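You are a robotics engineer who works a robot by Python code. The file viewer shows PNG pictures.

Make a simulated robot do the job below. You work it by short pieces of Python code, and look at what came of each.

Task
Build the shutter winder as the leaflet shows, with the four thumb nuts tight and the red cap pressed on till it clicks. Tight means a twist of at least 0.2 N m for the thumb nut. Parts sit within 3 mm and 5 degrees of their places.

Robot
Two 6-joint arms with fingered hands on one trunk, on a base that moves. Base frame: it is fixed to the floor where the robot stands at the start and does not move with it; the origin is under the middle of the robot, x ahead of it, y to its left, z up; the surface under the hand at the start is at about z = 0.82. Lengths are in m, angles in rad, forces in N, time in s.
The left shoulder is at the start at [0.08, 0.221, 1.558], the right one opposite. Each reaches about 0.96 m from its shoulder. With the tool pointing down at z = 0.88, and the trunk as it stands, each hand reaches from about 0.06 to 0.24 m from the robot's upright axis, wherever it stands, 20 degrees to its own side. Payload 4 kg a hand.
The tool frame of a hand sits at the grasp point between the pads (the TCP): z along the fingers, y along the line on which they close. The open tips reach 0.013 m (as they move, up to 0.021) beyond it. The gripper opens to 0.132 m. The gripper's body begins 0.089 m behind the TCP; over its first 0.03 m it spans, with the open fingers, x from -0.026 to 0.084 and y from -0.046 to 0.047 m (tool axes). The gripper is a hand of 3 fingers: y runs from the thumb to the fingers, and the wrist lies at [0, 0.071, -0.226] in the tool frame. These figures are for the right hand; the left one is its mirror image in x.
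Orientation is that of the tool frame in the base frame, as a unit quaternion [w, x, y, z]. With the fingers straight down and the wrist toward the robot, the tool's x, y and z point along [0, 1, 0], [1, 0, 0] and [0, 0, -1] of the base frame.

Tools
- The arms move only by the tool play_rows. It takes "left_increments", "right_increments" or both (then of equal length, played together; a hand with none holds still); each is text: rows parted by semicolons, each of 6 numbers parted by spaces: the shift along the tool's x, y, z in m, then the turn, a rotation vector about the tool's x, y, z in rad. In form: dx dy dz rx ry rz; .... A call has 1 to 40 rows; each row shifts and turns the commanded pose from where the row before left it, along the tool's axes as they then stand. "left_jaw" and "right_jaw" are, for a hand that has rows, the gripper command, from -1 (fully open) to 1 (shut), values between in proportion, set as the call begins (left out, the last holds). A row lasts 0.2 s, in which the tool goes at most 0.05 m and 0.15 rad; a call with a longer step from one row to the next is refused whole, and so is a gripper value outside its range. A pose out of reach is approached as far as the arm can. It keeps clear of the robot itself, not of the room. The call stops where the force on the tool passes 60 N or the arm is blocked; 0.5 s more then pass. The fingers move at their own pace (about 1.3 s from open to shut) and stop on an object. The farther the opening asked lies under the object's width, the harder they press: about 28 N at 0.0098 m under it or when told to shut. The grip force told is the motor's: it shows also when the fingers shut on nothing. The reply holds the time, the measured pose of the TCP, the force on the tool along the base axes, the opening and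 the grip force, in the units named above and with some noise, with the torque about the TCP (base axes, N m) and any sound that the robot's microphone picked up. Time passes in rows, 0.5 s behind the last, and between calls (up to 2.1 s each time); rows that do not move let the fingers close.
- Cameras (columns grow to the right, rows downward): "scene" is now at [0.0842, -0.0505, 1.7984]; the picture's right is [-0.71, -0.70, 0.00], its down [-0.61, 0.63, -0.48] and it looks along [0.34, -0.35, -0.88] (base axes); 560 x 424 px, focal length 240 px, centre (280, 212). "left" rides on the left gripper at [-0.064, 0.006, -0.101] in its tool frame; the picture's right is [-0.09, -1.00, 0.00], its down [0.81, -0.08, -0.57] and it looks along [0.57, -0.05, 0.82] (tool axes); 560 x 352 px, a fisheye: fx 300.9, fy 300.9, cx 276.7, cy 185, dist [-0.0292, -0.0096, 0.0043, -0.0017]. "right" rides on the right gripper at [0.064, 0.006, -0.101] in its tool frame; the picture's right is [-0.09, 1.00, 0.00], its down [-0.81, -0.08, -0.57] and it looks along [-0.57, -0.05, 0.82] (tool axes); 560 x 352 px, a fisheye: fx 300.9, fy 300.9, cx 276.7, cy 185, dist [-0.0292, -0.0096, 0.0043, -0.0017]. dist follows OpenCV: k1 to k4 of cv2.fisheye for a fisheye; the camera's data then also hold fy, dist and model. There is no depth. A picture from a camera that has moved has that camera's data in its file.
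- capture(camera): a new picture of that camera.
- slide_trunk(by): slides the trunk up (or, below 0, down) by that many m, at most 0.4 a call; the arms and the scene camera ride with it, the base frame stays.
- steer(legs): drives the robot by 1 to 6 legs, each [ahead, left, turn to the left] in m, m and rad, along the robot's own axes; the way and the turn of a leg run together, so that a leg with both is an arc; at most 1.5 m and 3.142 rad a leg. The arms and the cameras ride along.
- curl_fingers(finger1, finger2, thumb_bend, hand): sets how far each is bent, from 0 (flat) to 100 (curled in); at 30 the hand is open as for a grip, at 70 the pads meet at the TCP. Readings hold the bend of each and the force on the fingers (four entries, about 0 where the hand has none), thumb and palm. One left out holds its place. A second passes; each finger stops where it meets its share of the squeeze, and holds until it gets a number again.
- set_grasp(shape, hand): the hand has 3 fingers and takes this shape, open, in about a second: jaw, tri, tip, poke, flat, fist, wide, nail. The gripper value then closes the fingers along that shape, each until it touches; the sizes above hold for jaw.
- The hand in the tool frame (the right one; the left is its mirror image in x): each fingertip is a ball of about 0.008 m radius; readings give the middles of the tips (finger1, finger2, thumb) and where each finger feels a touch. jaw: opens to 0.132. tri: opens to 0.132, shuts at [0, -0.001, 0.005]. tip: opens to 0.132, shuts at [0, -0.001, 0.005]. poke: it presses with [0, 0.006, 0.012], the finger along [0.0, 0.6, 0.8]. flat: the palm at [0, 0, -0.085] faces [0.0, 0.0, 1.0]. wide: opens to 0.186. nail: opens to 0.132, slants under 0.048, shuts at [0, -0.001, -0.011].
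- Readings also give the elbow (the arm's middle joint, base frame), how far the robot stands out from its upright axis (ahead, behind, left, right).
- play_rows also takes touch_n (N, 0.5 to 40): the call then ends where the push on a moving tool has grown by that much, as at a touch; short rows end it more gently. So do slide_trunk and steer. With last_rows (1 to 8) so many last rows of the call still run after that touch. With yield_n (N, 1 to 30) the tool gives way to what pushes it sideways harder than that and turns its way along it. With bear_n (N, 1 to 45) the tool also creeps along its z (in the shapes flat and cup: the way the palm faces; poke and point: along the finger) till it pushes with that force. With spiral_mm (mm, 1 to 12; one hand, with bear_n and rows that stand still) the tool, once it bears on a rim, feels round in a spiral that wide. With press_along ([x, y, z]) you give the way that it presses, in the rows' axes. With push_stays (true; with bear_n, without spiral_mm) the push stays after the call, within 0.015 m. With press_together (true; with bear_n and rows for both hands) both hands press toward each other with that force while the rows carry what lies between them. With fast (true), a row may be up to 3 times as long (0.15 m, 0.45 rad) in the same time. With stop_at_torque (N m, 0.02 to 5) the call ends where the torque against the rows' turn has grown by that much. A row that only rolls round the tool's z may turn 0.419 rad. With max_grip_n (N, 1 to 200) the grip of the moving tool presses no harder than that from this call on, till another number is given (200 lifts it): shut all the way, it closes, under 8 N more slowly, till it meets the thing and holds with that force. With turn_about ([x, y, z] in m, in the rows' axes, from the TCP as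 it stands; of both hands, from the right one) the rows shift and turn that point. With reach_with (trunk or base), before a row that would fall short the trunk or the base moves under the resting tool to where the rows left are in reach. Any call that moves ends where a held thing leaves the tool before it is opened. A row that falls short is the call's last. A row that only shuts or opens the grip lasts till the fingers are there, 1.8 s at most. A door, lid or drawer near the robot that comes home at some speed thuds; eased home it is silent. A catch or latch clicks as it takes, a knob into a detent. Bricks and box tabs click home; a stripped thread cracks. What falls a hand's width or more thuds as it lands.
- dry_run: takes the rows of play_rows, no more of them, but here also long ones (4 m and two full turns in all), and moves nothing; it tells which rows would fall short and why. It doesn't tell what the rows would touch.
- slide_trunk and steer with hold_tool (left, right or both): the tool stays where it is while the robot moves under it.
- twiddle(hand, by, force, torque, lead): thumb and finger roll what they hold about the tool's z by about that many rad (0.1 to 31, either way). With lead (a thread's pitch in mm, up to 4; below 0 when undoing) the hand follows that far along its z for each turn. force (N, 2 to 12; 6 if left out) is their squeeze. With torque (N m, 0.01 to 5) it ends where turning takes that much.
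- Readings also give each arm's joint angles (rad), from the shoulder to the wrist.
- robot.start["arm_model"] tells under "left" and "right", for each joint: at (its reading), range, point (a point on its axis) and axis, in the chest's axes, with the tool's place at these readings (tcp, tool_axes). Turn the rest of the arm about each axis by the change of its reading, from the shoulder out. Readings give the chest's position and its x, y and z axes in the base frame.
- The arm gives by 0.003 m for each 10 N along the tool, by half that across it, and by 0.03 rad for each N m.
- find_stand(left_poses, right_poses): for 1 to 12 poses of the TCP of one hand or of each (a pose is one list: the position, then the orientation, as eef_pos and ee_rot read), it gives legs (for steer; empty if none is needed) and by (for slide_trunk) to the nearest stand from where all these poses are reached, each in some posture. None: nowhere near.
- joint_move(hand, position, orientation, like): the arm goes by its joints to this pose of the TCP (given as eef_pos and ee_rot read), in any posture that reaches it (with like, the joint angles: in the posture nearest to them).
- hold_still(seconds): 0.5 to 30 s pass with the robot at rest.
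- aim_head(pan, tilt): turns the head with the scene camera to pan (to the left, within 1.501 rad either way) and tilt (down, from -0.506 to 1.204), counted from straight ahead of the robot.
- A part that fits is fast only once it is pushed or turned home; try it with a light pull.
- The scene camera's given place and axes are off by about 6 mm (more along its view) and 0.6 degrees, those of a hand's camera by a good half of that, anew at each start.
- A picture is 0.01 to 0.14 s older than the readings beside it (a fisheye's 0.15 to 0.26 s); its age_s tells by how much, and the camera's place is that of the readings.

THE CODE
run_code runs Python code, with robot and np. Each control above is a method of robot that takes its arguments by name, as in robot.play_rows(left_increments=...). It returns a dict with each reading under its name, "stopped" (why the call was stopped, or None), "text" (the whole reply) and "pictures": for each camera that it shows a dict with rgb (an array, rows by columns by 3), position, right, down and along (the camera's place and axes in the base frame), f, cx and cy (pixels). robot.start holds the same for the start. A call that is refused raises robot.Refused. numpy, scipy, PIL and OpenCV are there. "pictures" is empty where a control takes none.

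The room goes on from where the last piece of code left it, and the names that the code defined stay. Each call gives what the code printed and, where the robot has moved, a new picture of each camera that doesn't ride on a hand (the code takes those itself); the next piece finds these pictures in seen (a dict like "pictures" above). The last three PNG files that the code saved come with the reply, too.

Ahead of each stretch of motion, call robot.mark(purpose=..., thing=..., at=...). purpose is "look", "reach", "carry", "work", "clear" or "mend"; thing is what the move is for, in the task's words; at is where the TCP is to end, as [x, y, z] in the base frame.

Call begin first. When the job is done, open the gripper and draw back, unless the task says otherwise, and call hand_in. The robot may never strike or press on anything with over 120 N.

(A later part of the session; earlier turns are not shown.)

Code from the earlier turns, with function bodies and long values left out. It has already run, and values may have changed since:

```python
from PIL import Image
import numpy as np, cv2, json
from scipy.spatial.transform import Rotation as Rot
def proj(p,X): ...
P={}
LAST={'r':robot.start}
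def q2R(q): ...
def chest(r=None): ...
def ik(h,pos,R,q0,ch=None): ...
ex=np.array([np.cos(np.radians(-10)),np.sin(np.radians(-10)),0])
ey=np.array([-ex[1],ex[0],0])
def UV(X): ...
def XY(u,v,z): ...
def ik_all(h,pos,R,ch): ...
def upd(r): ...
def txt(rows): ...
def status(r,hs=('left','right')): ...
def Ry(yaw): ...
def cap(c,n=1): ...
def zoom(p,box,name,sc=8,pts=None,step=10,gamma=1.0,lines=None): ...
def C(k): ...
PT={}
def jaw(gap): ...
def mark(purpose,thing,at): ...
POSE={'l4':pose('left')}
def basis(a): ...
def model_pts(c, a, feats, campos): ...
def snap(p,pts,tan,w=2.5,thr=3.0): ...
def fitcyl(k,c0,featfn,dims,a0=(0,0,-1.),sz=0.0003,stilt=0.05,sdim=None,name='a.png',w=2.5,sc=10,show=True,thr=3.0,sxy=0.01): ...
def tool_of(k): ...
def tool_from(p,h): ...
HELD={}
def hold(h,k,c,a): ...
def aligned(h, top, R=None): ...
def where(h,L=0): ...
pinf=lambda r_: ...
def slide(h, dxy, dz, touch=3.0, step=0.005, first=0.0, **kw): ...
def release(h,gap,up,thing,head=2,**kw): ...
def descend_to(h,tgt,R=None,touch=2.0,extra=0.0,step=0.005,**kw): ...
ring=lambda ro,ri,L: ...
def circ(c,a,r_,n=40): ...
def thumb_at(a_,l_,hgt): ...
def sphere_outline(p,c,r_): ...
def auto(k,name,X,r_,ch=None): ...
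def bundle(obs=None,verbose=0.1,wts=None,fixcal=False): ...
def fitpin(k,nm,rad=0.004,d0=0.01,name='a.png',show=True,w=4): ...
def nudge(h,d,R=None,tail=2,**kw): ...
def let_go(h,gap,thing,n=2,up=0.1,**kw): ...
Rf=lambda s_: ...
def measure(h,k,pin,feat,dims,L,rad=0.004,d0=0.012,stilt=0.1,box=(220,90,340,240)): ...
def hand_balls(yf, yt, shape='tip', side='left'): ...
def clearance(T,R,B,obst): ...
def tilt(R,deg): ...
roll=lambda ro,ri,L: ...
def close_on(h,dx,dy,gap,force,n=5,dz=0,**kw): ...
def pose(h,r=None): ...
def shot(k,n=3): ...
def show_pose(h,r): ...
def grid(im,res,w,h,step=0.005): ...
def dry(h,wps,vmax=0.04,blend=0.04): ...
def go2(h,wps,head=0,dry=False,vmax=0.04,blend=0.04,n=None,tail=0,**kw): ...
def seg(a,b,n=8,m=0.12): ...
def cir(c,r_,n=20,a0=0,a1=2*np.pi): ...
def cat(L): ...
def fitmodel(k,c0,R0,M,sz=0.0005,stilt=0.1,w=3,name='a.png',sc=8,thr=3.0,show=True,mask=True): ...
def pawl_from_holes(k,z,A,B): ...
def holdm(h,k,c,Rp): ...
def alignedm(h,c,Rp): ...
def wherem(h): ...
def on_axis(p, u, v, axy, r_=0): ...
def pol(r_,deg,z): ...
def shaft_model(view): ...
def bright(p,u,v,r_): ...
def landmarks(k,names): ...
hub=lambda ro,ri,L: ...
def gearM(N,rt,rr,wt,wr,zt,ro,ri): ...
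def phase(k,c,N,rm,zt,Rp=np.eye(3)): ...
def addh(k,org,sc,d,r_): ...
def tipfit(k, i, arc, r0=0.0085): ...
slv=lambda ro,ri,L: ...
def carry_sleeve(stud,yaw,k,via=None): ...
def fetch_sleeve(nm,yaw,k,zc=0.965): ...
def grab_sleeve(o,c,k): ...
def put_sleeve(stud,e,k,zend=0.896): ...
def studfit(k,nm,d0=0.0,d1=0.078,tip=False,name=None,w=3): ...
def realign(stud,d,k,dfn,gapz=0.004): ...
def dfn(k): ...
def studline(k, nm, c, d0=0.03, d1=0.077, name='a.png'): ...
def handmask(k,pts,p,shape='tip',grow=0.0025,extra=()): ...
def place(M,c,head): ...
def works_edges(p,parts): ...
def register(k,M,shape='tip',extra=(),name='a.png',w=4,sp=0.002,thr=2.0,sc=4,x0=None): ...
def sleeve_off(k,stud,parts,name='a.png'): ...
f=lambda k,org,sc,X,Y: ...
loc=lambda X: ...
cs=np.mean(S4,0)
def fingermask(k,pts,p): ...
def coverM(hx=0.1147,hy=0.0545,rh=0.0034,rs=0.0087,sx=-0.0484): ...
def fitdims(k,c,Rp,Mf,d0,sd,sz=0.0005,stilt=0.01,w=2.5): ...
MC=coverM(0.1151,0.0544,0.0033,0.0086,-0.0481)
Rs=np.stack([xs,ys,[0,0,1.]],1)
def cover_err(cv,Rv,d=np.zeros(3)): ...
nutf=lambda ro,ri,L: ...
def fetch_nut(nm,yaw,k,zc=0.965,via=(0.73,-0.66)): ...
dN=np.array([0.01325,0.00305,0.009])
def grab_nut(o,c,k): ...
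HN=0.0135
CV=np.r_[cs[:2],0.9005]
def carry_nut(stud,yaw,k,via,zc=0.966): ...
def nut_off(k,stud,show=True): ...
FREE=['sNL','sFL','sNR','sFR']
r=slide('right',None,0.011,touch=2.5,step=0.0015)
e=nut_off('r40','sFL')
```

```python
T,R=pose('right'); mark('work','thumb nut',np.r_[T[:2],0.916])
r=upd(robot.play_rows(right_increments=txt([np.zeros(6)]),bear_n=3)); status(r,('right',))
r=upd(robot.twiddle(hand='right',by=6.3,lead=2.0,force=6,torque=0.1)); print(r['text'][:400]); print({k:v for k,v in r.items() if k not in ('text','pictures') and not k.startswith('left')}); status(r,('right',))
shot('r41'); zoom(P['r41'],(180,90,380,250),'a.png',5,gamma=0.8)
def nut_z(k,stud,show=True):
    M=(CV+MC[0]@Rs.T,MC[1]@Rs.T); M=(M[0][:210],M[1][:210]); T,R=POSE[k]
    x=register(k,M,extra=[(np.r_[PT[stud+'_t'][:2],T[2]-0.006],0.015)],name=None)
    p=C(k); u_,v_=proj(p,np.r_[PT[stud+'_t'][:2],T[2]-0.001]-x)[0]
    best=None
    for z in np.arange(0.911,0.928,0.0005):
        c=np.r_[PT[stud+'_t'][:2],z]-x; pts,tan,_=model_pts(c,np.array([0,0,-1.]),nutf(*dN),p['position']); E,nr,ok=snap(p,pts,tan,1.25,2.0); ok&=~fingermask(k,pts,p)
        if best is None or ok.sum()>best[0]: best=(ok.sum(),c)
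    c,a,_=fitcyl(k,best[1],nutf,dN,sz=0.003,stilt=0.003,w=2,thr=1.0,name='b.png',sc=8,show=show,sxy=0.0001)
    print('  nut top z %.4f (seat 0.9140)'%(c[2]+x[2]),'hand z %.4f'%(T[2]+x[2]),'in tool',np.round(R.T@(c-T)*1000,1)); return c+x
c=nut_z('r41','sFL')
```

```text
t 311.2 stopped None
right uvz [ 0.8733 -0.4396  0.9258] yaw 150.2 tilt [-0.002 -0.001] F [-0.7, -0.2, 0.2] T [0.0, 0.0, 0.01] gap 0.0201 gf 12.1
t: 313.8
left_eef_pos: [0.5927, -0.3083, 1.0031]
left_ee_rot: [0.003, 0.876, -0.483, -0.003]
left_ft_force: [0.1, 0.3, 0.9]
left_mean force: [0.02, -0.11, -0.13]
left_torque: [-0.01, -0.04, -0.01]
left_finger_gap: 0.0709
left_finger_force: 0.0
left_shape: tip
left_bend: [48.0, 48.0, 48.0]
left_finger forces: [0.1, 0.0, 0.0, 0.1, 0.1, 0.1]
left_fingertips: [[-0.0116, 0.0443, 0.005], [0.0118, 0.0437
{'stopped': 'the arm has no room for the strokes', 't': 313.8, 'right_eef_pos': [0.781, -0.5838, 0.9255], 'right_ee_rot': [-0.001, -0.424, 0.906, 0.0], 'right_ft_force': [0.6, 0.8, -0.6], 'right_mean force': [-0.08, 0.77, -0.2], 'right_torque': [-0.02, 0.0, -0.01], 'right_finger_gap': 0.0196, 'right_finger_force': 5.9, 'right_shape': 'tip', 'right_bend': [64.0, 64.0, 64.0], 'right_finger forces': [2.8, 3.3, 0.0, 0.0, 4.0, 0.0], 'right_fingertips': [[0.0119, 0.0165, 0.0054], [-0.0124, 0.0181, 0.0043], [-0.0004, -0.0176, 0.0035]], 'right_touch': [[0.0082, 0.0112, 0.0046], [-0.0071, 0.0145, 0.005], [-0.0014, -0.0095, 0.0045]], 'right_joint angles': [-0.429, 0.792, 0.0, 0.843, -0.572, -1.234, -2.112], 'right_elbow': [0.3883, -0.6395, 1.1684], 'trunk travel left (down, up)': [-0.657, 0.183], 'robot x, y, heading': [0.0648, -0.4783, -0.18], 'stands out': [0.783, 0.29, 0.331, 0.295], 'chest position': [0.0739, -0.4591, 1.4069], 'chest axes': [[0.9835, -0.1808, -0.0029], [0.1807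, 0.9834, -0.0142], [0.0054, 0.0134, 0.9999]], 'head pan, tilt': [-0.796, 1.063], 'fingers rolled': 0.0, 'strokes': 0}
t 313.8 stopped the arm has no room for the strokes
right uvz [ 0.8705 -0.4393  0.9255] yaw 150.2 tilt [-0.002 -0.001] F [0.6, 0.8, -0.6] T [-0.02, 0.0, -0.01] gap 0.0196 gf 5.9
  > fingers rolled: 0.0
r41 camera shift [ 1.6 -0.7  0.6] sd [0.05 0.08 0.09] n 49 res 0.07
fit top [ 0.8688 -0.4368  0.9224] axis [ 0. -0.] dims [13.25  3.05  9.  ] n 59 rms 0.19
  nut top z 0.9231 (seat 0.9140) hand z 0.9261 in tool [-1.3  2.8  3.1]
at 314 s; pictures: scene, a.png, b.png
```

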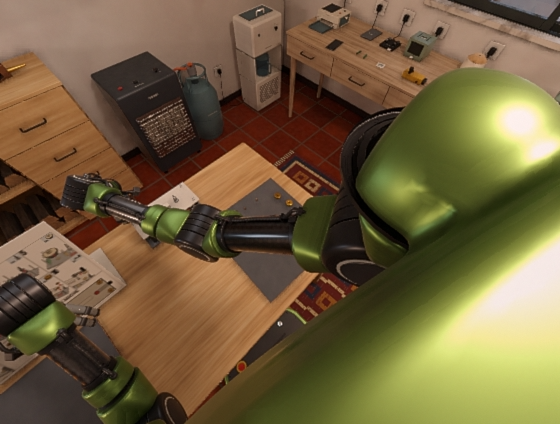

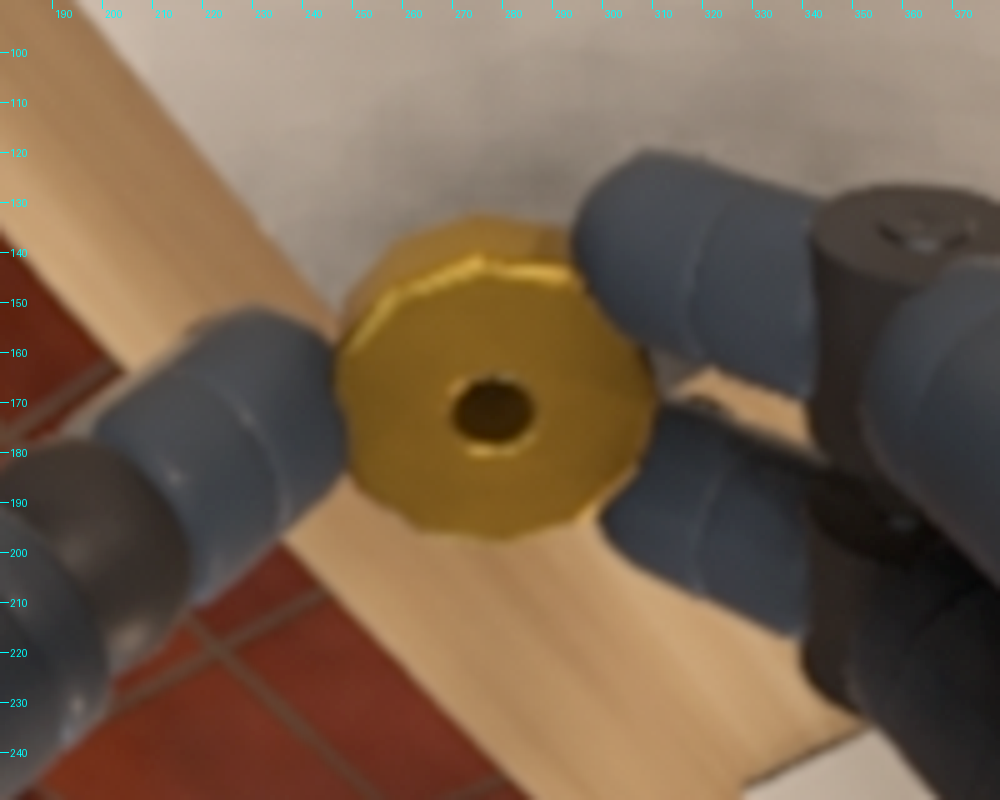

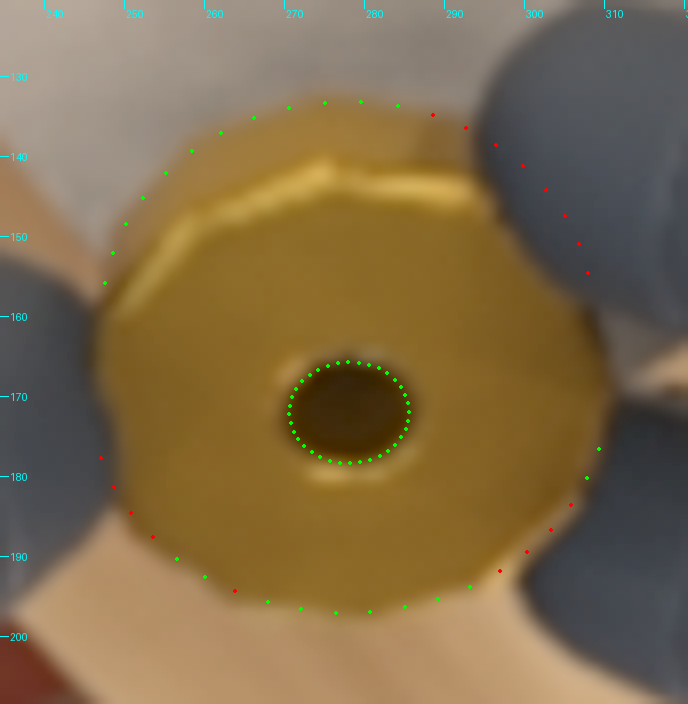

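```python
print([(j['range']) for j in robot.start['arm_model']['right']['joints']] if 'joints' in robot.start['arm_model']['right'] else robot.start['arm_model']['right'])
def yaw_range(h,X,ch,y0=150,step=5,mm=0.04):
    z=ik_all(h,X,Ry(y0),ch)
    if z is None: return None
    out=[]
    for sg in (-1,1):
        q=z[1]; y=y0
        while abs(y-y0)<330:
            q2,e,m=ik(h,X,Ry(y+sg*step),q,ch)
            if e>1e-3 or m<mm or q2[1]<-0.38: break
            q=q2; y+=sg*step
        out.append(y)
    return out
c_,Rc_=chest()
def stand(dz=0,dth=0,dv=0,du=0):
    o=np.array([0.0648,-0.4783,0]); Rz=Rot.from_euler('z',np.radians(dth)).as_matrix()
    return (o+Rz@(c_-o)+[0,0,dz]+ey*dv+ex*du,Rz@Rc_)
for dth in (0,15,30):
  for dz in (-0.1,-0.05,0,0.05,0.1):
    print(dth,dz,[yaw_range('right',np.r_[PT[n_+'_t'][:2],0.92],stand(dz,dth)) for n_ in ('sFL','sNL','sFR','sNR')])
```

```text
{'at': [0.0, 0.67684, 0.0, 0.65066, -0.00017, -2.02319, 0.0], 'range': [[-1.8675, 1.8675], [-1.15192, 2.16421], [0.0, 0.0], [0.03491, 2.56563], [-2.86234, 2.86234], [-2.00713, 2.00713], [-3.00197, 3.00197]], 'point': [[0.0742, -0.2194, 0.1042], [0.0745, -0.2195, 0.0006], [0.1453, -0.2195, -0.0869], [0.3399, -0.2197, -0.267], [0.4372, -0.2198, -0.3299], [0.6631, -0.2198, -0.3851], [0.6184, -0.2199, -0.439]], 'axis': [[0.0035, -0.0009, -1.0], [-0.0001, -1.0, 0.0009], [0.0, 0.0, 0.0], [-0.0001, -1.0, 0.0009], [0.9714, -0.0003, -0.2376], [0.0, -1.0, 0.001], [-0.6383, -0.0007, -0.7698]], 'slides': [False, False, False, False, False, False, False], 'tcp': [0.5937, -0.2201, -0.6112], 'tool_axes': [[0.0, 1.0, -0.001], [1.0, 0.0, 0.0058], [0.0058, -0.001, -1.0]]}
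0 -0.1 [[95, 190], [110, 190], [80, 170], [100, 170]]
0 -0.05 [[110, 190], [100, 190], [55, 170], [90, 170]]
0 0 [[125, 190], [80, 190], [75, 175], [80, 175]]
0 0.05 [[140, 190], [80, 190], [90, 175], [65, 175]]
0 0.1 [None, [105, 195], [115, 175], [40, 175]]
15 -0.1 [[100, 185], [120, 190], [90, 170], [105, 170]]
15 -0.05 [[85, 185], [110, 190], [80, 170], [95, 170]]
15 0 [[75, 190], [100, 190], [70, 170], [85, 170]]
15 0.05 [[95, 190], [85, 190], [40, 170], [75, 170]]
15 0.1 [[115, 190], [10, 190], [70, 170], [60, 170]]
30 -0.1 [[110, 185], [125, 185], [95, 165], [105, 165]]
30 -0.05 [[100, 185], [115, 185], [85, 165], [95, 165]]
30 0 [[90, 185], [105, 185], [75, 165], [85, 165]]
30 0.05 [[65, 185], [95, 190], [60, 165], [75, 165]]
30 0.1 [[70, 185], [80, 190], [0, 165], [60, 165]]
at 314 s; pictures: none, as the robot has not moved
```

```python
AX=np.array([-0.0005,0.0027,0.0])
def turn_rows(ang,pitch=0.0,step=0.35,ax=AX,ease=True):
    # rows that turn the tool about the nut's axis (tool z through ax); ang>0 is clockwise from above
    n=max(1,int(np.ceil(abs(ang)/step))); w=np.ones(n)
    if ease and n>=2:
        n+=1; w=np.ones(n); w[0]=w[-1]=0.55
    rows=[]
    for a_ in ang*w/w.sum():
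        Q=Rot.from_euler('z',a_).as_matrix(); d=ax-Q@ax; rows.append(np.r_[d[0],d[1],pitch*a_/(2*np.pi),0,0,a_])
    return rows
rows=[np.zeros(6)]+turn_rows(np.radians(20),step=0.14)
print(robot.dry_run(right_increments=txt(rows))['text'][:200])
r=upd(robot.play_rows(right_increments=txt(rows),bear_n=2.5,right_jaw=jaw(0.012),max_grip_n=8)); status(r,('right',)); print(r['right_finger forces'])
shot('r42'); c=nut_z('r42','sFL',False)
r=upd(robot.play_rows(right_increments=txt([np.zeros(6)]),right_jaw=jaw(0.029))); status(r,('right',)); print(r['right_finger forces'])
shot('r43'); zoom(P['r43'],(180,90,380,250),'a.png',5,gamma=0.8); c=nut_z('r43','sFL')
```

```text
every row is in reach
right fingertips at the last pose, as now bent (base frame): [[0.762, -0.575, 0.921], [0.782, -0.562, 0.92], [0.789, -0.599, 0.923]]
t 317.6 stopped None
right uvz [ 0.8708 -0.4401  0.9181] yaw 129.9 tilt [-0.006 -0.005] F [2.1, 1.8, 2.8] T [0.01, 0.0, -0.01] gap 0.0214 gf 8.0
[3.0, 4.6, 0.0, 0.0, 5.6, 0.1]
r42 camera shift [ 0.6 -1.8  0.8] sd [0.09 0.13 0.16] n 47 res 0.49
fit top [ 0.8697 -0.4356  0.923 ] axis [-0. -0.] dims [13.25  3.05  9.  ] n 41 rms 0.5
  nut top z 0.9239 (seat 0.9140) hand z 0.9189 in tool [-2.   4.2 -5. ]
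t 319.9 stopped None
right uvz [ 0.8707 -0.4403  0.9182] yaw 129.9 tilt [-0.012 -0.008] F [-0.3, 0.1, -0.5] T [0.02, 0.01, 0.0] gap 0.0303 gf 0.1
[0.0, 0.0, 0.1, 0.0, 0.0, 0.1]
r43 camera shift [ 0.1 -0.2 -0.6] sd [0.08 0.08 0.13] n 57 res 0.04
fit top [ 0.8702 -0.4371  0.9178] axis [ 0. -0.] dims [13.25  3.05  9.  ] n 68 rms 0.22
  nut top z 0.9172 (seat 0.9140) hand z 0.9176 in tool [-1.7  2.8  0.4]
at 320 s; pictures: scene, a.png, b.png
```

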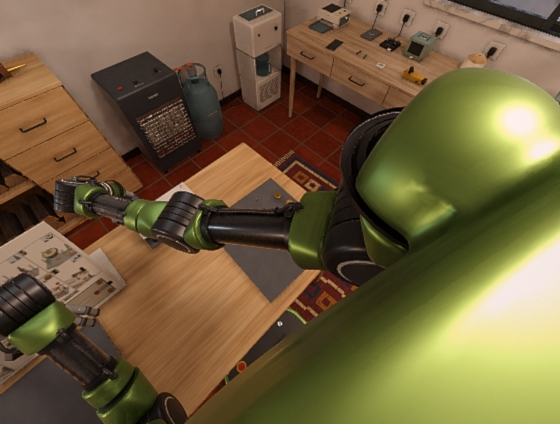

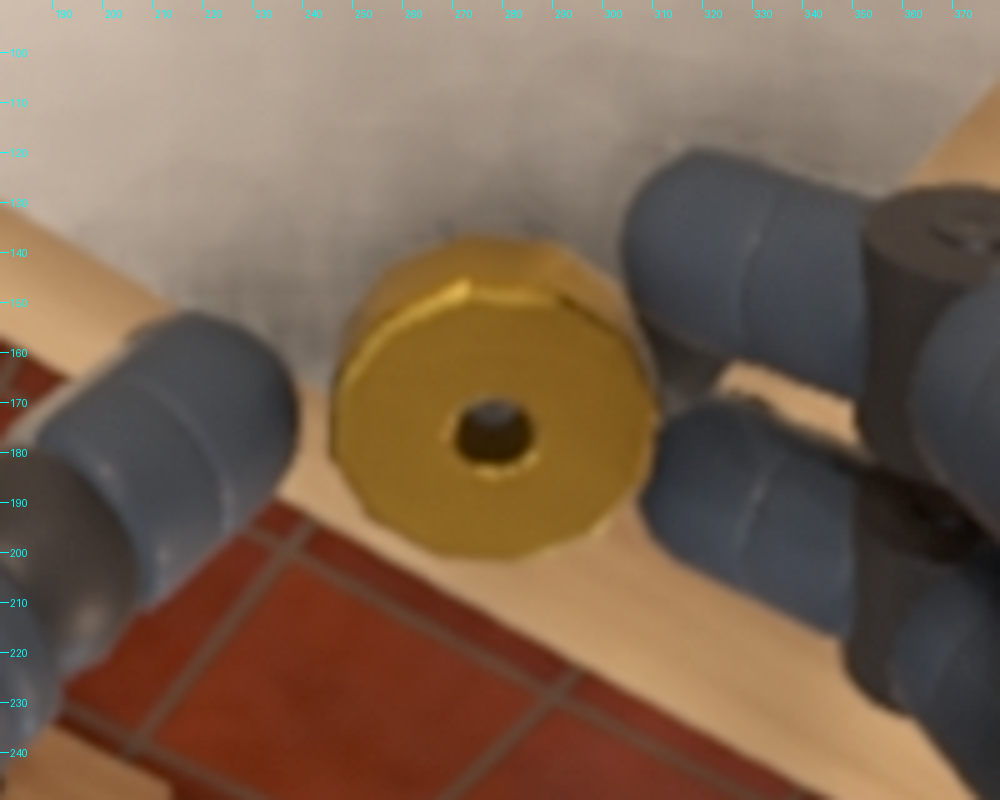

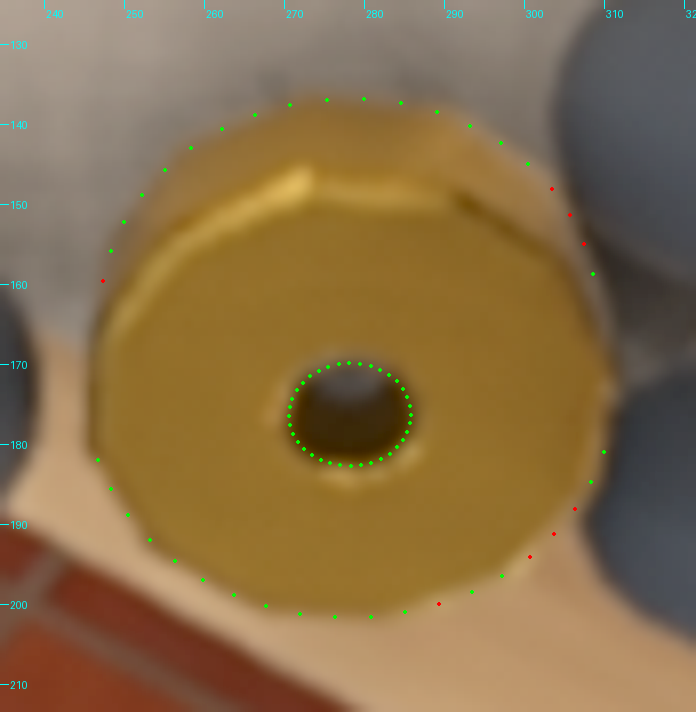

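```python
r=upd(robot.slide_trunk(by=-0.085,hold_tool='right',touch_n=6)); status(r,('left','right')); print(r['chest position'],r['right_joint angles'])
shot('r44'); c=nut_z('r44','sFL')
print(yaw_range('right',np.r_[PT['sFL_t'][:2],0.917],chest(),step=2))
```

```text
t 325.6 stopped None
left uvz [ 0.6377 -0.2011  0.9179] yaw -137.7 tilt [-0.008 -0.004] F [0.3, -0.6, -0.4] T [0.01, 0.03, 0.03] gap 0.0709 gf 0.1
right uvz [ 0.8714 -0.4387  0.919 ] yaw 130.0 tilt [-0.005 -0.003] F [0.5, 0.4, 0.8] T [0.03, 0.01, 0.02] gap 0.0302 gf 0.0
[0.0725, -0.4602, 1.3225] [-0.447, 0.895, 0.0, 0.869, -0.661, -1.557, -1.888]
r44 camera shift [-0.2 -1.2 -0.9] sd [0.09 0.08 0.14] n 58 res 0.1
fit top [ 0.8704 -0.436   0.918 ] axis [ 0. -0.] dims [13.25  3.05  9.  ] n 67 rms 0.21
  nut top z 0.9171 (seat 0.9140) hand z 0.9181 in tool [-1.   2.8  1. ]
[100, 190]
at 326 s; pictures: scene, b.png
```

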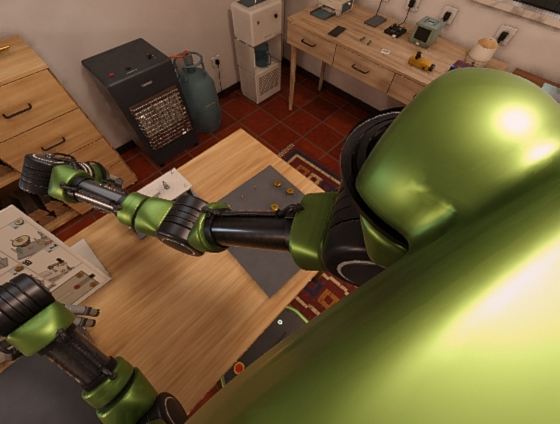

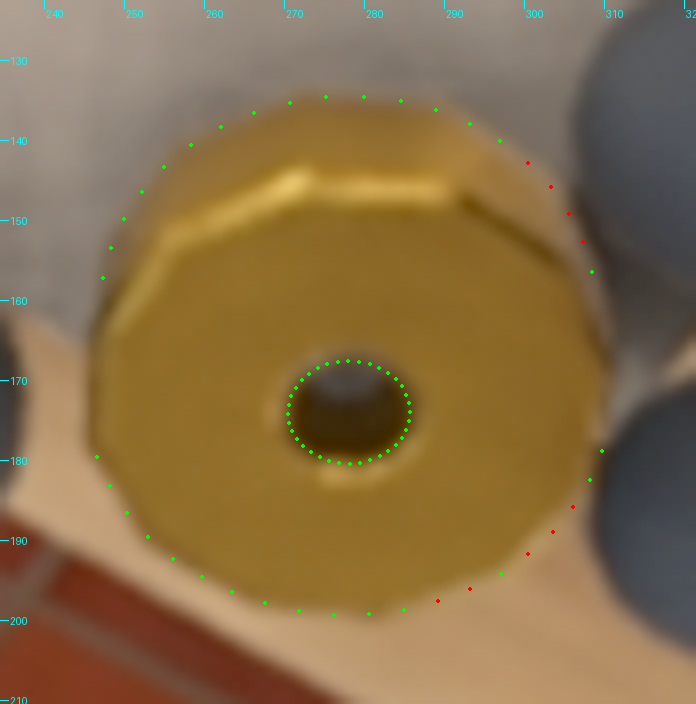

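```python
T,R=pose('right'); mark('work','thumb nut',np.r_[PT['sFL_t'][:2],0.9155])
Tn=T+R@np.array([-0.0005,0.0018,0.0005])
r=go2('right',[(Tn,Ry(146))])
r=upd(robot.twiddle(hand='right',by=6.3,lead=1.0,force=6,torque=0.1)); print({k:v for k,v in r.items() if k in ('stopped','fingers rolled','strokes','t') or not(k.startswith('left') or k.startswith('right') or k.startswith('chest') or k in('text','pictures','stands out','trunk travel left (down, up)','robot x, y, heading','head pan, tilt'))}); status(r,('right',))
shot('r45'); zoom(P['r45'],(180,90,380,250),'a.png',5,gamma=0.8); c=nut_z('r45','sFL')
```

```text
t 326.8 stopped None
right uvz [ 0.8704 -0.4378  0.9182] yaw 146.2 tilt [-0.001 -0.003] F [0.3, -0.8, -0.1] T [0.02, 0.0, 0.0] gap 0.0302 gf 0.2
  err mm [-0.2 -0.8 -0.3] maxerr 0.0000 minmargin 0.50(end 0.58) elbow zmin 1.101 qend [-0.43  0.84  0.    0.98 -0.57 -1.42 -2.15]
{'stopped': None, 't': 392.7, 'fingers rolled': 4.206, 'strokes': 8}
t 392.7 stopped None
right uvz [ 0.8698 -0.4391  0.9169] yaw 126.2 tilt [0.    0.004] F [-0.1, 0.5, -0.5] T [0.02, 0.0, -0.01] gap 0.0326 gf 0.0
  > fingers rolled: 4.206
r45 camera shift [ 0.3 -0.2  0.4] sd [0.14 0.09 0.21] n 53 res 0.11
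fit top [ 0.8699 -0.437   0.9159] axis [ 0. -0.] dims [13.25  3.05  9.  ] n 69 rms 0.21
  nut top z 0.9163 (seat 0.9140) hand z 0.9173 in tool [-1.4  1.6  1. ]
at 393 s; pictures: scene, a.png, b.png
```

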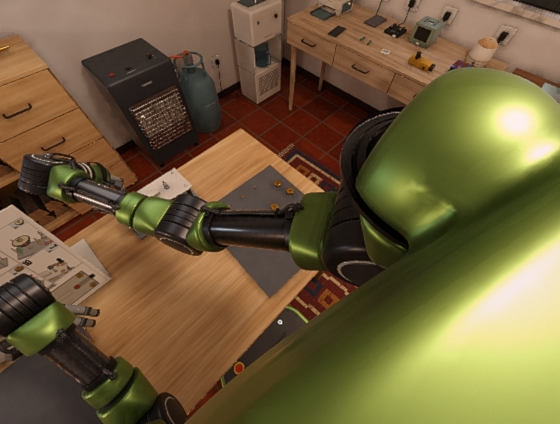

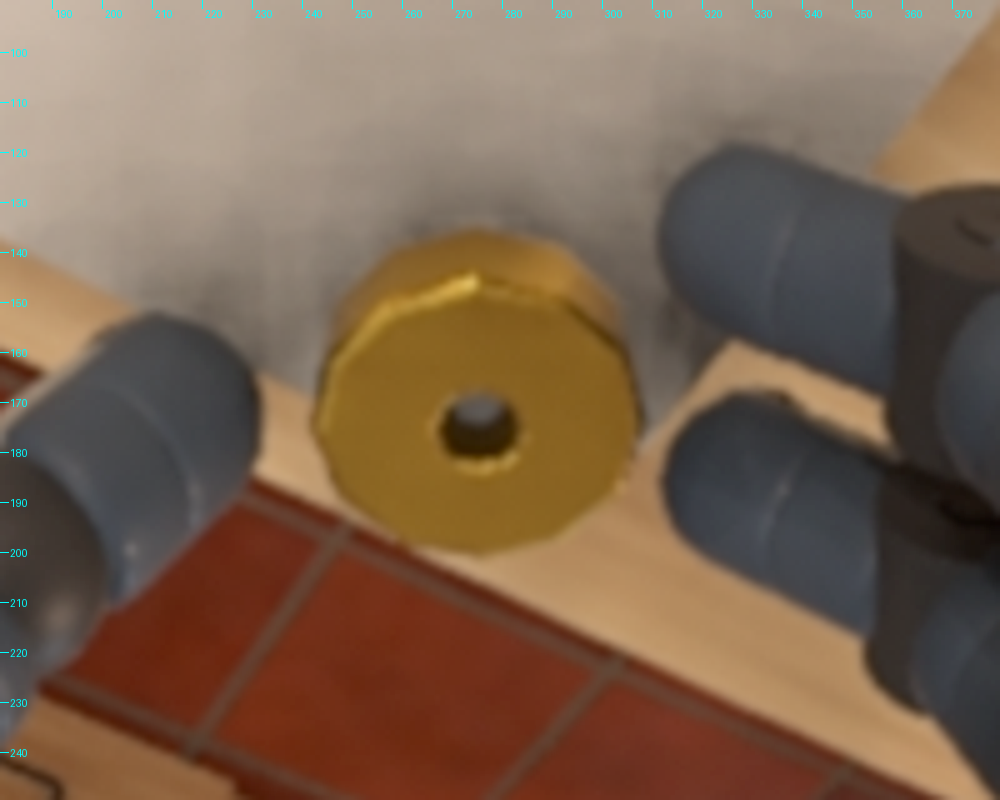

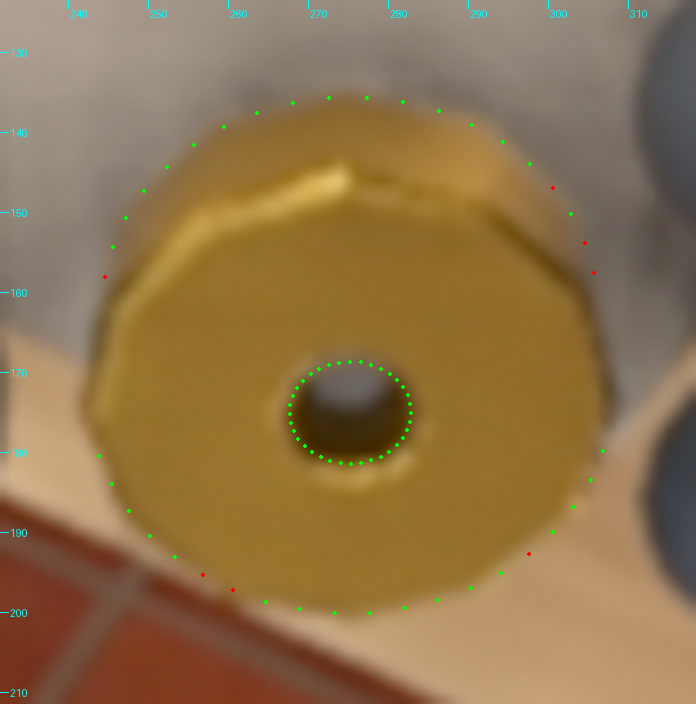

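```python
AX=np.array([-0.0008,0.002,0.0])
def yaw_now(r=None):
    R=q2R((r or LAST['r'])['right_ee_rot']); return np.degrees(np.arctan2(R[:,1]@ey,R[:,1]@ex))%360
def cam_yaw():
    R=pose('right')[1]; return np.degrees(np.arctan2(R[:,1]@ey,R[:,1]@ex))%360
def rewind(yhi,shift=None,opened=False):
    rows=turn_rows(-np.radians(yhi-cam_yaw()),step=0.33)
    if shift is not None: rows[0][:3]+=shift
    if not opened: rows=[np.zeros(6)]+rows
    r=upd(robot.play_rows(right_increments=txt(rows),right_jaw=jaw(0.032))); return r
def stroke(ylo,grip=11,tq=0.12,pitch=0.0011,step=0.22):
    rows=[np.zeros(6)]+turn_rows(np.radians(cam_yaw()-ylo),pitch=pitch,step=step)
    r=upd(robot.play_rows(right_increments=txt(rows),right_jaw=jaw(0.012),max_grip_n=grip,stop_at_torque=tq))
    print('t',r['t'],'yaw %.0f'%yaw_now(),'F',r['right_ft_force'],'T',r['right_torque'],'ff',r['right_finger forces'],'z',r['right_eef_pos'][2],r['stopped'],r.get('sound','')); return r
NK=[46]
def look(stud,show=False):
    k='r%d'%NK[0]; NK[0]+=1; shot(k); c=nut_z(k,stud,show); T,R=POSE[k]; return k,c
rows=turn_rows(-np.radians(187-cam_yaw()),step=0.33)+turn_rows(np.radians(84),step=0.22)
print(robot.dry_run(right_increments=txt(rows))['text'][:100])
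r=rewind(187,shift=np.array([-0.0006,-0.0004,0.0003]),opened=True); status(r,('right',)); k,c=look('sFL')
r=stroke(103); k,c=look('sFL',True); zoom(P[k],(180,90,380,250),'a.png',5,gamma=0.8)
```

```text
every row is in reach
right fingertips at the last pose, as now bent (base frame): [[0.766, -0.558, 
t 394.4 stopped None
right uvz [ 0.871  -0.436   0.9176] yaw 186.8 tilt [0.002 0.003] F [-0.4, 0.4, 0.4] T [-0.02, -0.03, 0.01] gap 0.0326 gf 0.1
r46 camera shift [0.8 0.1 0.2] sd [0.14 0.68 0.12] n 40 res 0.22
fit top [ 0.8692 -0.4373  0.9177] axis [-0. -0.] dims [13.25  3.05  9.  ] n 63 rms 0.29
  nut top z 0.9179 (seat 0.9140) hand z 0.9178 in tool [ 1.1  1.9 -0.1]
t 397.4 yaw 103 F [3.0, -3.1, 1.0] T [-0.02, 0.0, 0.04] ff [4.5, 4.7, 0.0, 0.0, 11.3, 0.0] z 0.917 None 
r47 camera shift [ 1.6 -2.2 -0.8] sd [0.08 0.07 0.09] n 78 res 0.33
fit top [ 0.8688 -0.4356  0.9181] axis [0. 0.] dims [13.25  3.05  9.  ] n 58 rms 0.41
  nut top z 0.9173 (seat 0.9140) hand z 0.9162 in tool [ 1.1  2.6 -1.1]
at 397 s; pictures: scene, b.png, a.png
```

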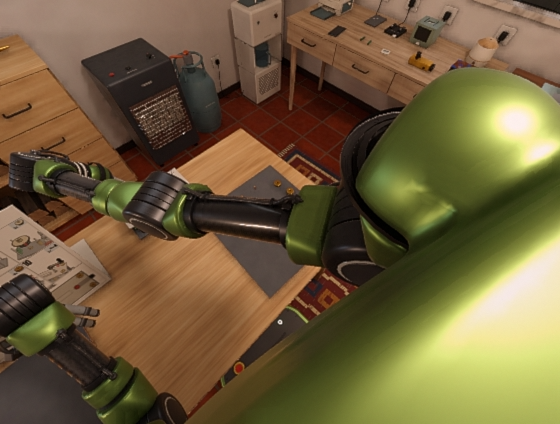

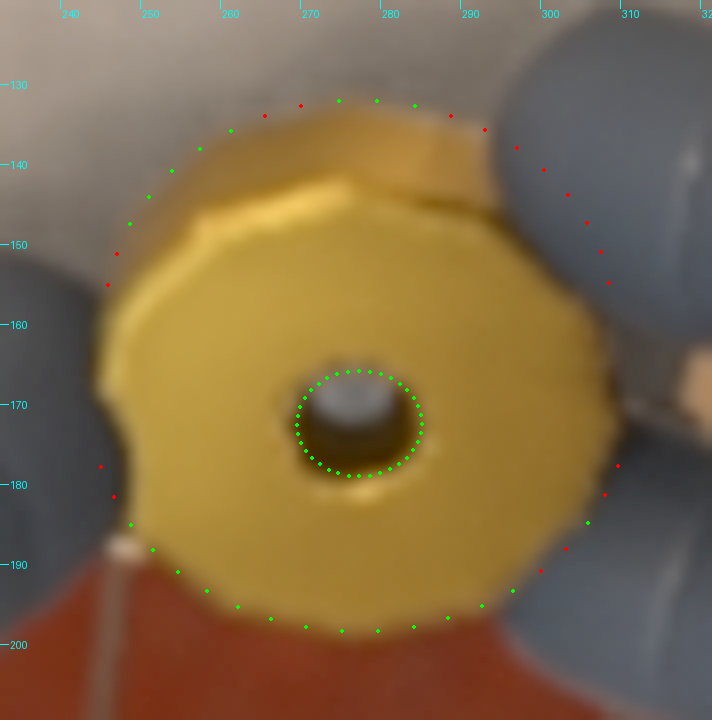

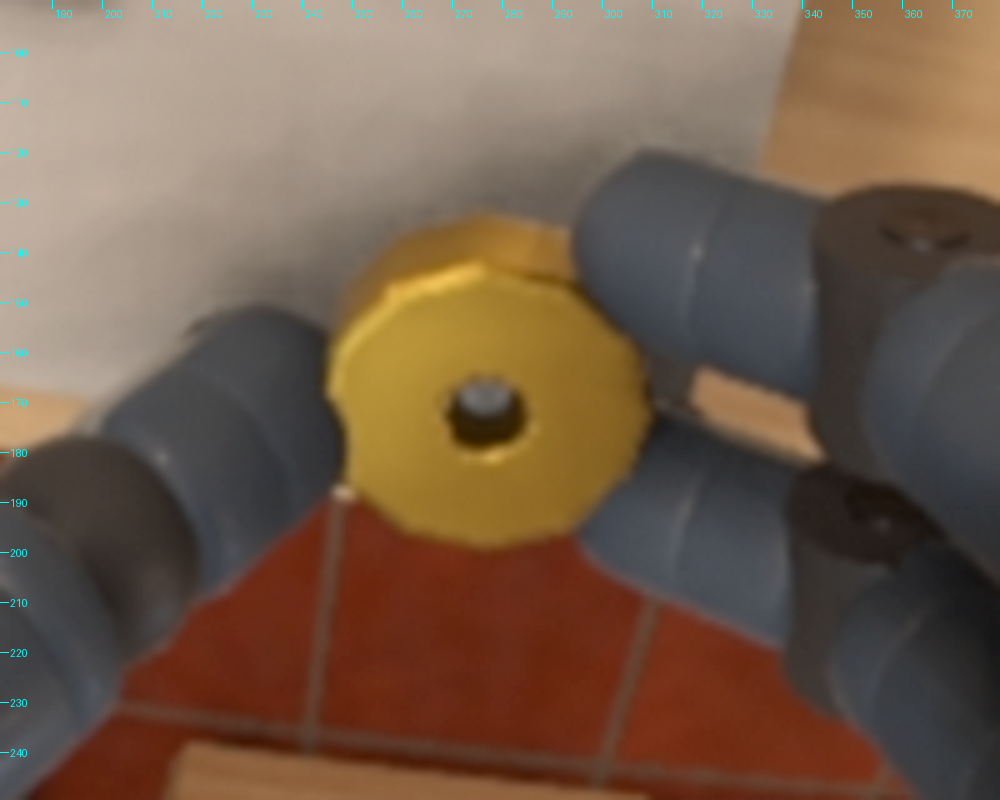

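```python
shot('l93'); REF=P['l93']['rgb'].astype(np.float32).mean(2)
zoom(P['l93'],(120,230,340,352),'c.png',5)
def base_shift(box):
    g=cap('left',2)['rgb'].astype(np.float32).mean(2); x0,y0,x1,y1=box; w=cv2.createHanningWindow((x1-x0,y1-y0),cv2.CV_32F)
    return np.round(cv2.phaseCorrelate(REF[y0:y1,x0:x1].copy(),g[y0:y1,x0:x1].copy(),w)[0],2)
import cv2
ims=[]
for i in range(4):
    r=rewind(187); r=stroke(103)
    k='r%d'%NK[0]; NK[0]+=1; shot(k); ims.append(zoom(P[k],(235,125,320,210),None,4,step=0,gamma=0.8))
    if r['stopped'] or np.linalg.norm(r['right_ft_force'])>8: break
W=Image.new('RGB',(340*len(ims),340))
for i,im in enumerate(ims): W.paste(im,(i*340,0))
W.save('a.png'); shot('l94'); zoom(P['l94'],(120,230,340,352),'b.png',5)
```

```text
t 404.1 yaw 103 F [5.8, -1.6, 0.3] T [0.02, -0.03, 0.04] ff [5.0, 5.1, 0.0, 0.0, 11.5, 0.0] z 0.9163 None 
t 410.5 yaw 103 F [8.1, -3.0, -0.2] T [0.01, 0.0, 0.03] ff [4.3, 3.9, 0.1, 0.1, 12.2, 0.1] z 0.9162 None
at 411 s; pictures: scene, c.png, a.png, b.png
```

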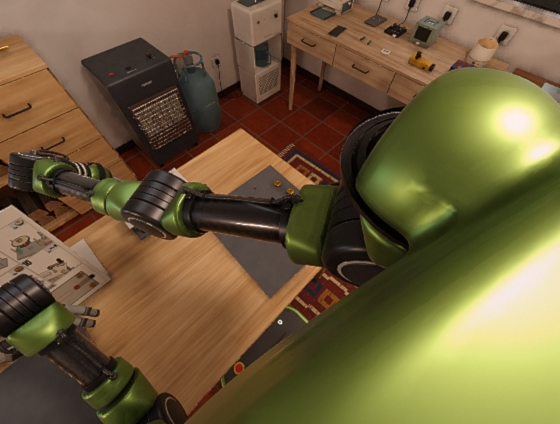

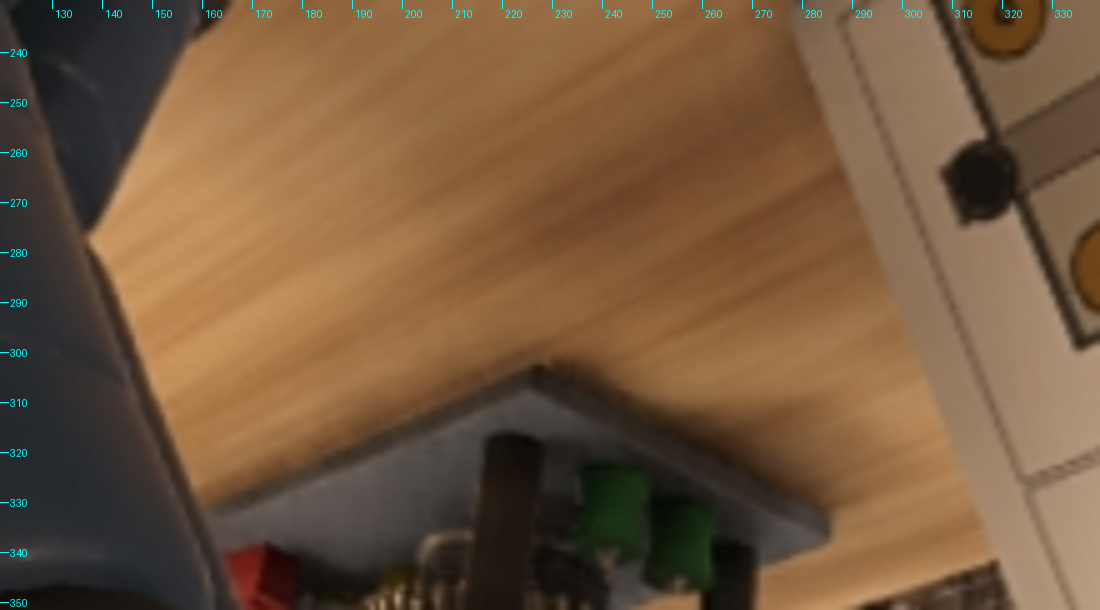

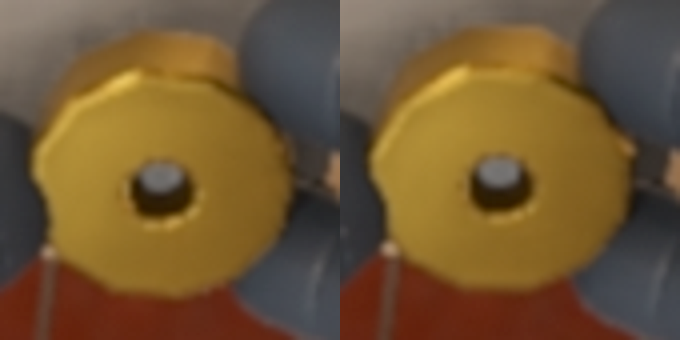

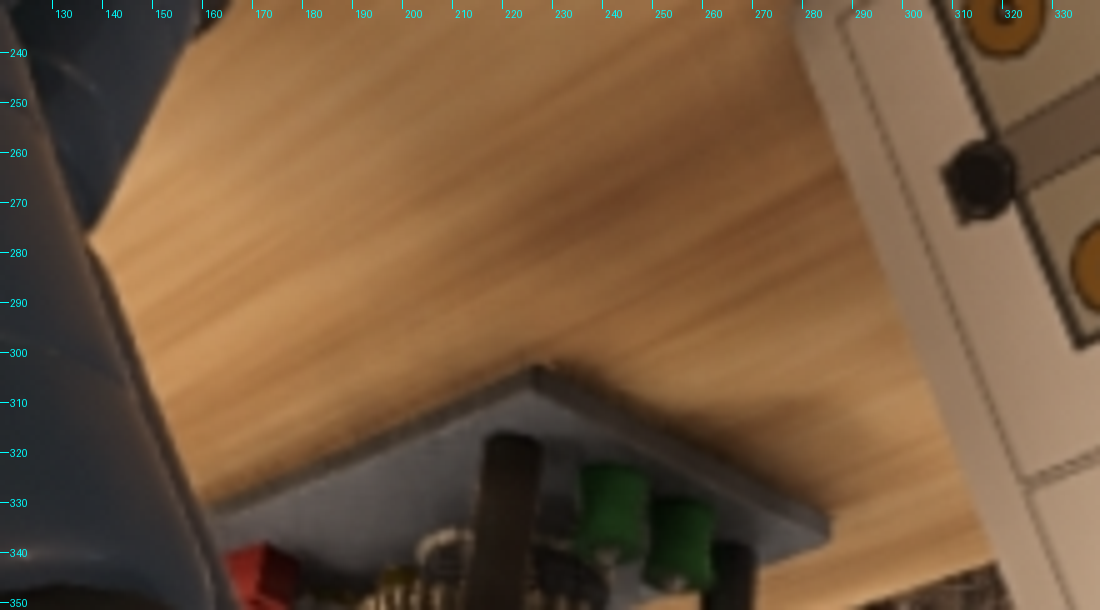

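```python
def recentre(gain=0.00017):
    r=LAST['r']; F=np.array(r['right_ft_force']); F[2]=0; R=q2R(r['right_ee_rot']); return R.T@F*gain
def run_down(yhi,ylo,nmax,zmin=0.9160,first_open=False):
    ims=[]
    for i in range(nmax):
        r=rewind(yhi,shift=recentre(),opened=first_open and i==0)
        r=stroke(ylo,pitch=0.0011 if LAST['r']['right_eef_pos'][2]>zmin+0.0005 else 0)
        k='r%d'%NK[0]; NK[0]+=1; shot(k,2); ims.append(zoom(P[k],(235,125,320,210),None,4,step=0,gamma=0.8))
        if r['stopped'] or np.linalg.norm(r['right_ft_force'])>9 or r['right_torque'][2]>0.1: break
    W=Image.new('RGB',(340*min(len(ims),4),340*((len(ims)+3)//4)))
    for i,im in enumerate(ims): W.paste(im,(i%4*340,i//4*340))
    W.save('a.png'); return r
r=run_down(187,103,5)
```

```text
t 417.3 yaw 102 F [3.3, -2.2, 0.4] T [-0.01, -0.07, 0.01] ff [4.7, 4.0, 0.0, 0.0, 10.1, 0.0] z 0.9152 None 
t 423.8 yaw 102 F [2.8, -2.5, 0.0] T [0.01, -0.04, 0.03] ff [4.6, 4.2, 0.0, 0.0, 9.9, 0.0] z 0.9155 None 
t 430.8 yaw 103 F [-0.2, -1.2, 0.7] T [-0.01, 0.03, -0.01] ff [3.4, 3.0, 0.0, 0.1, 6.4, 0.0] z 0.9166 None 
t 436.7 yaw 103 F [-2.1, -2.3, -1.3] T [0.01, -0.01, 0.05] ff [5.4, 2.7, 0.0, 0.1, 9.4, 0.1] z 0.9158 None 
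t 442.8 yaw 103 F [-0.3, -2.6, -0.8] T [0.01, 0.01, 0.05] ff [5.6, 3.9, 0.1, 0.1, 10.3, 0.1] z 0.9157 None
at 443 s; pictures: scene, a.png
```

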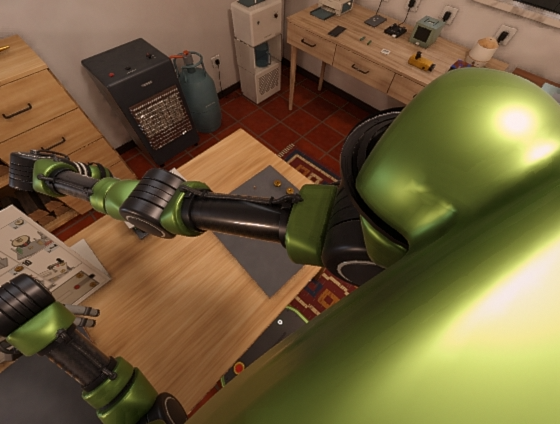

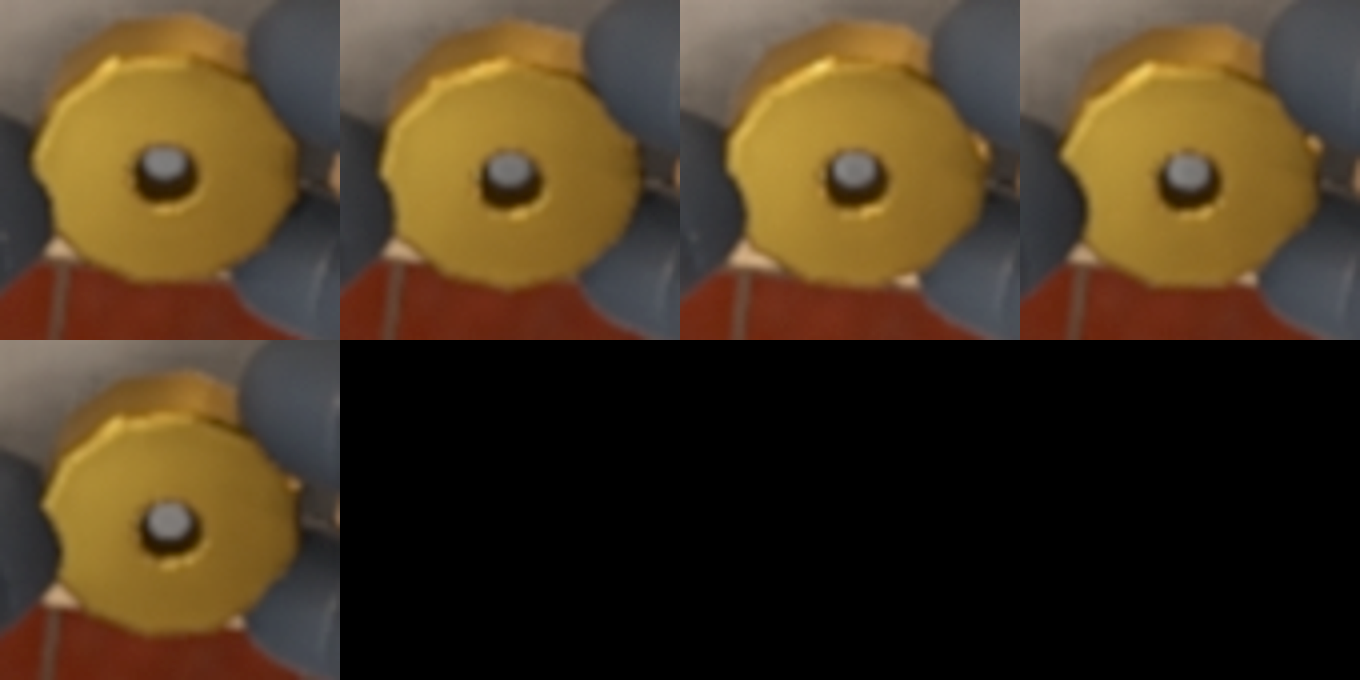

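```python
r=run_down(187,103,4,zmin=0.9155)
```

```text
t 448.6 yaw 103 F [0.8, -3.2, 1.4] T [0.0, -0.01, 0.05] ff [5.0, 3.8, 0.1, 0.0, 11.2, 0.1] z 0.9167 None 
t 454.7 yaw 103 F [2.1, -1.9, 0.0] T [0.01, -0.01, 0.04] ff [4.4, 4.1, 0.1, 0.0, 11.0, 0.0] z 0.9162 None 
t 460.5 yaw 124 F [-1.0, -3.6, -0.7] T [0.02, 0.0, 0.04] ff [5.8, 4.8, 0.0, 0.0, 9.0, 0.0] z 0.9153 stopped in row 8 (right hand): the torque grew by the amount asked; the commanded pose is now the measured one
at 461 s; pictures: scene, a.png
```

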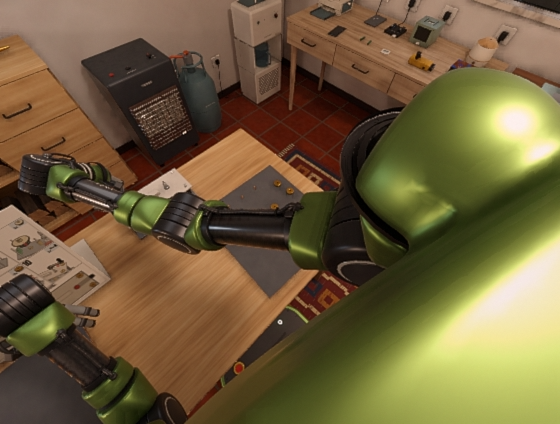

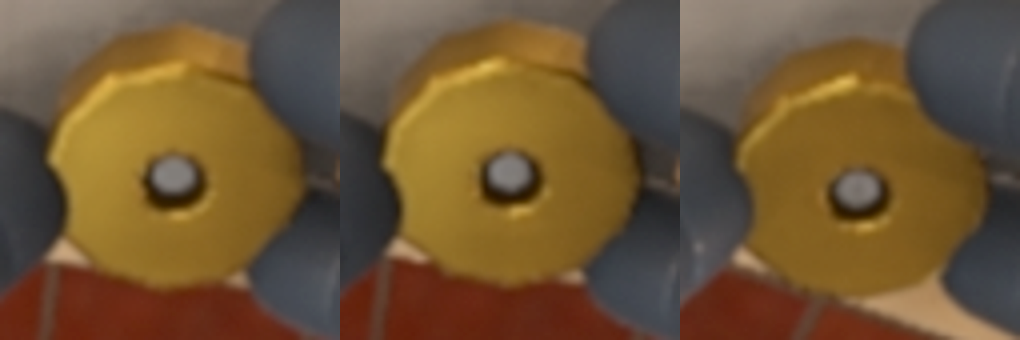

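```python
def tighten(ang=20,grip=28,tq=0.24,step=0.025,dz=0.0):
    rows=[np.array([0,0,dz,0,0,0])]+[np.zeros(6)]+turn_rows(np.radians(ang),step=step,ease=False)
    y0=cam_yaw()
    r=upd(robot.play_rows(right_increments=txt(rows),right_jaw=jaw(0.006),max_grip_n=grip,stop_at_torque=tq))
    print('t',r['t'],'turned %.1f'%(y0-cam_yaw()),'F',r['right_ft_force'],'T',r['right_torque'],'ff',r['right_finger forces'],'z',r['right_eef_pos'][2],r['stopped'],[ (k,v) for k,v in r.items() if 'sound' in k or 'heard' in k]); print(r['right_fingertips'],r.get('right_touch')); return r
k0='r%d'%(NK[0]-1)
r=tighten()
k='r%d'%NK[0]; NK[0]+=1; shot(k)
W=Image.new('RGB',(1200,600)); W.paste(zoom(P[k0],(225,120,325,220),None,6,step=0,gamma=0.8),(0,0)); W.paste(zoom(P[k],(225,120,325,220),None,6,step=0,gamma=0.8),(600,0)); W.save('a.png')
```

```text
t 465.8 turned 19.0 F [1.2, -1.5, -0.6] T [0.02, 0.03, 0.26] ff [17.2, 13.7, 0.1, 0.1, 26.4, 0.0] z 0.9152 None []
[[0.0117, 0.0159, 0.0039], [-0.012, 0.0175, 0.0042], [0.0005, -0.0148, 0.0031]] [[0.0076, 0.0119, 0.0035], [-0.0079, 0.0125, 0.0042], [-0.0003, -0.0089, 0.0032]]
at 466 s; pictures: scene, a.png
```

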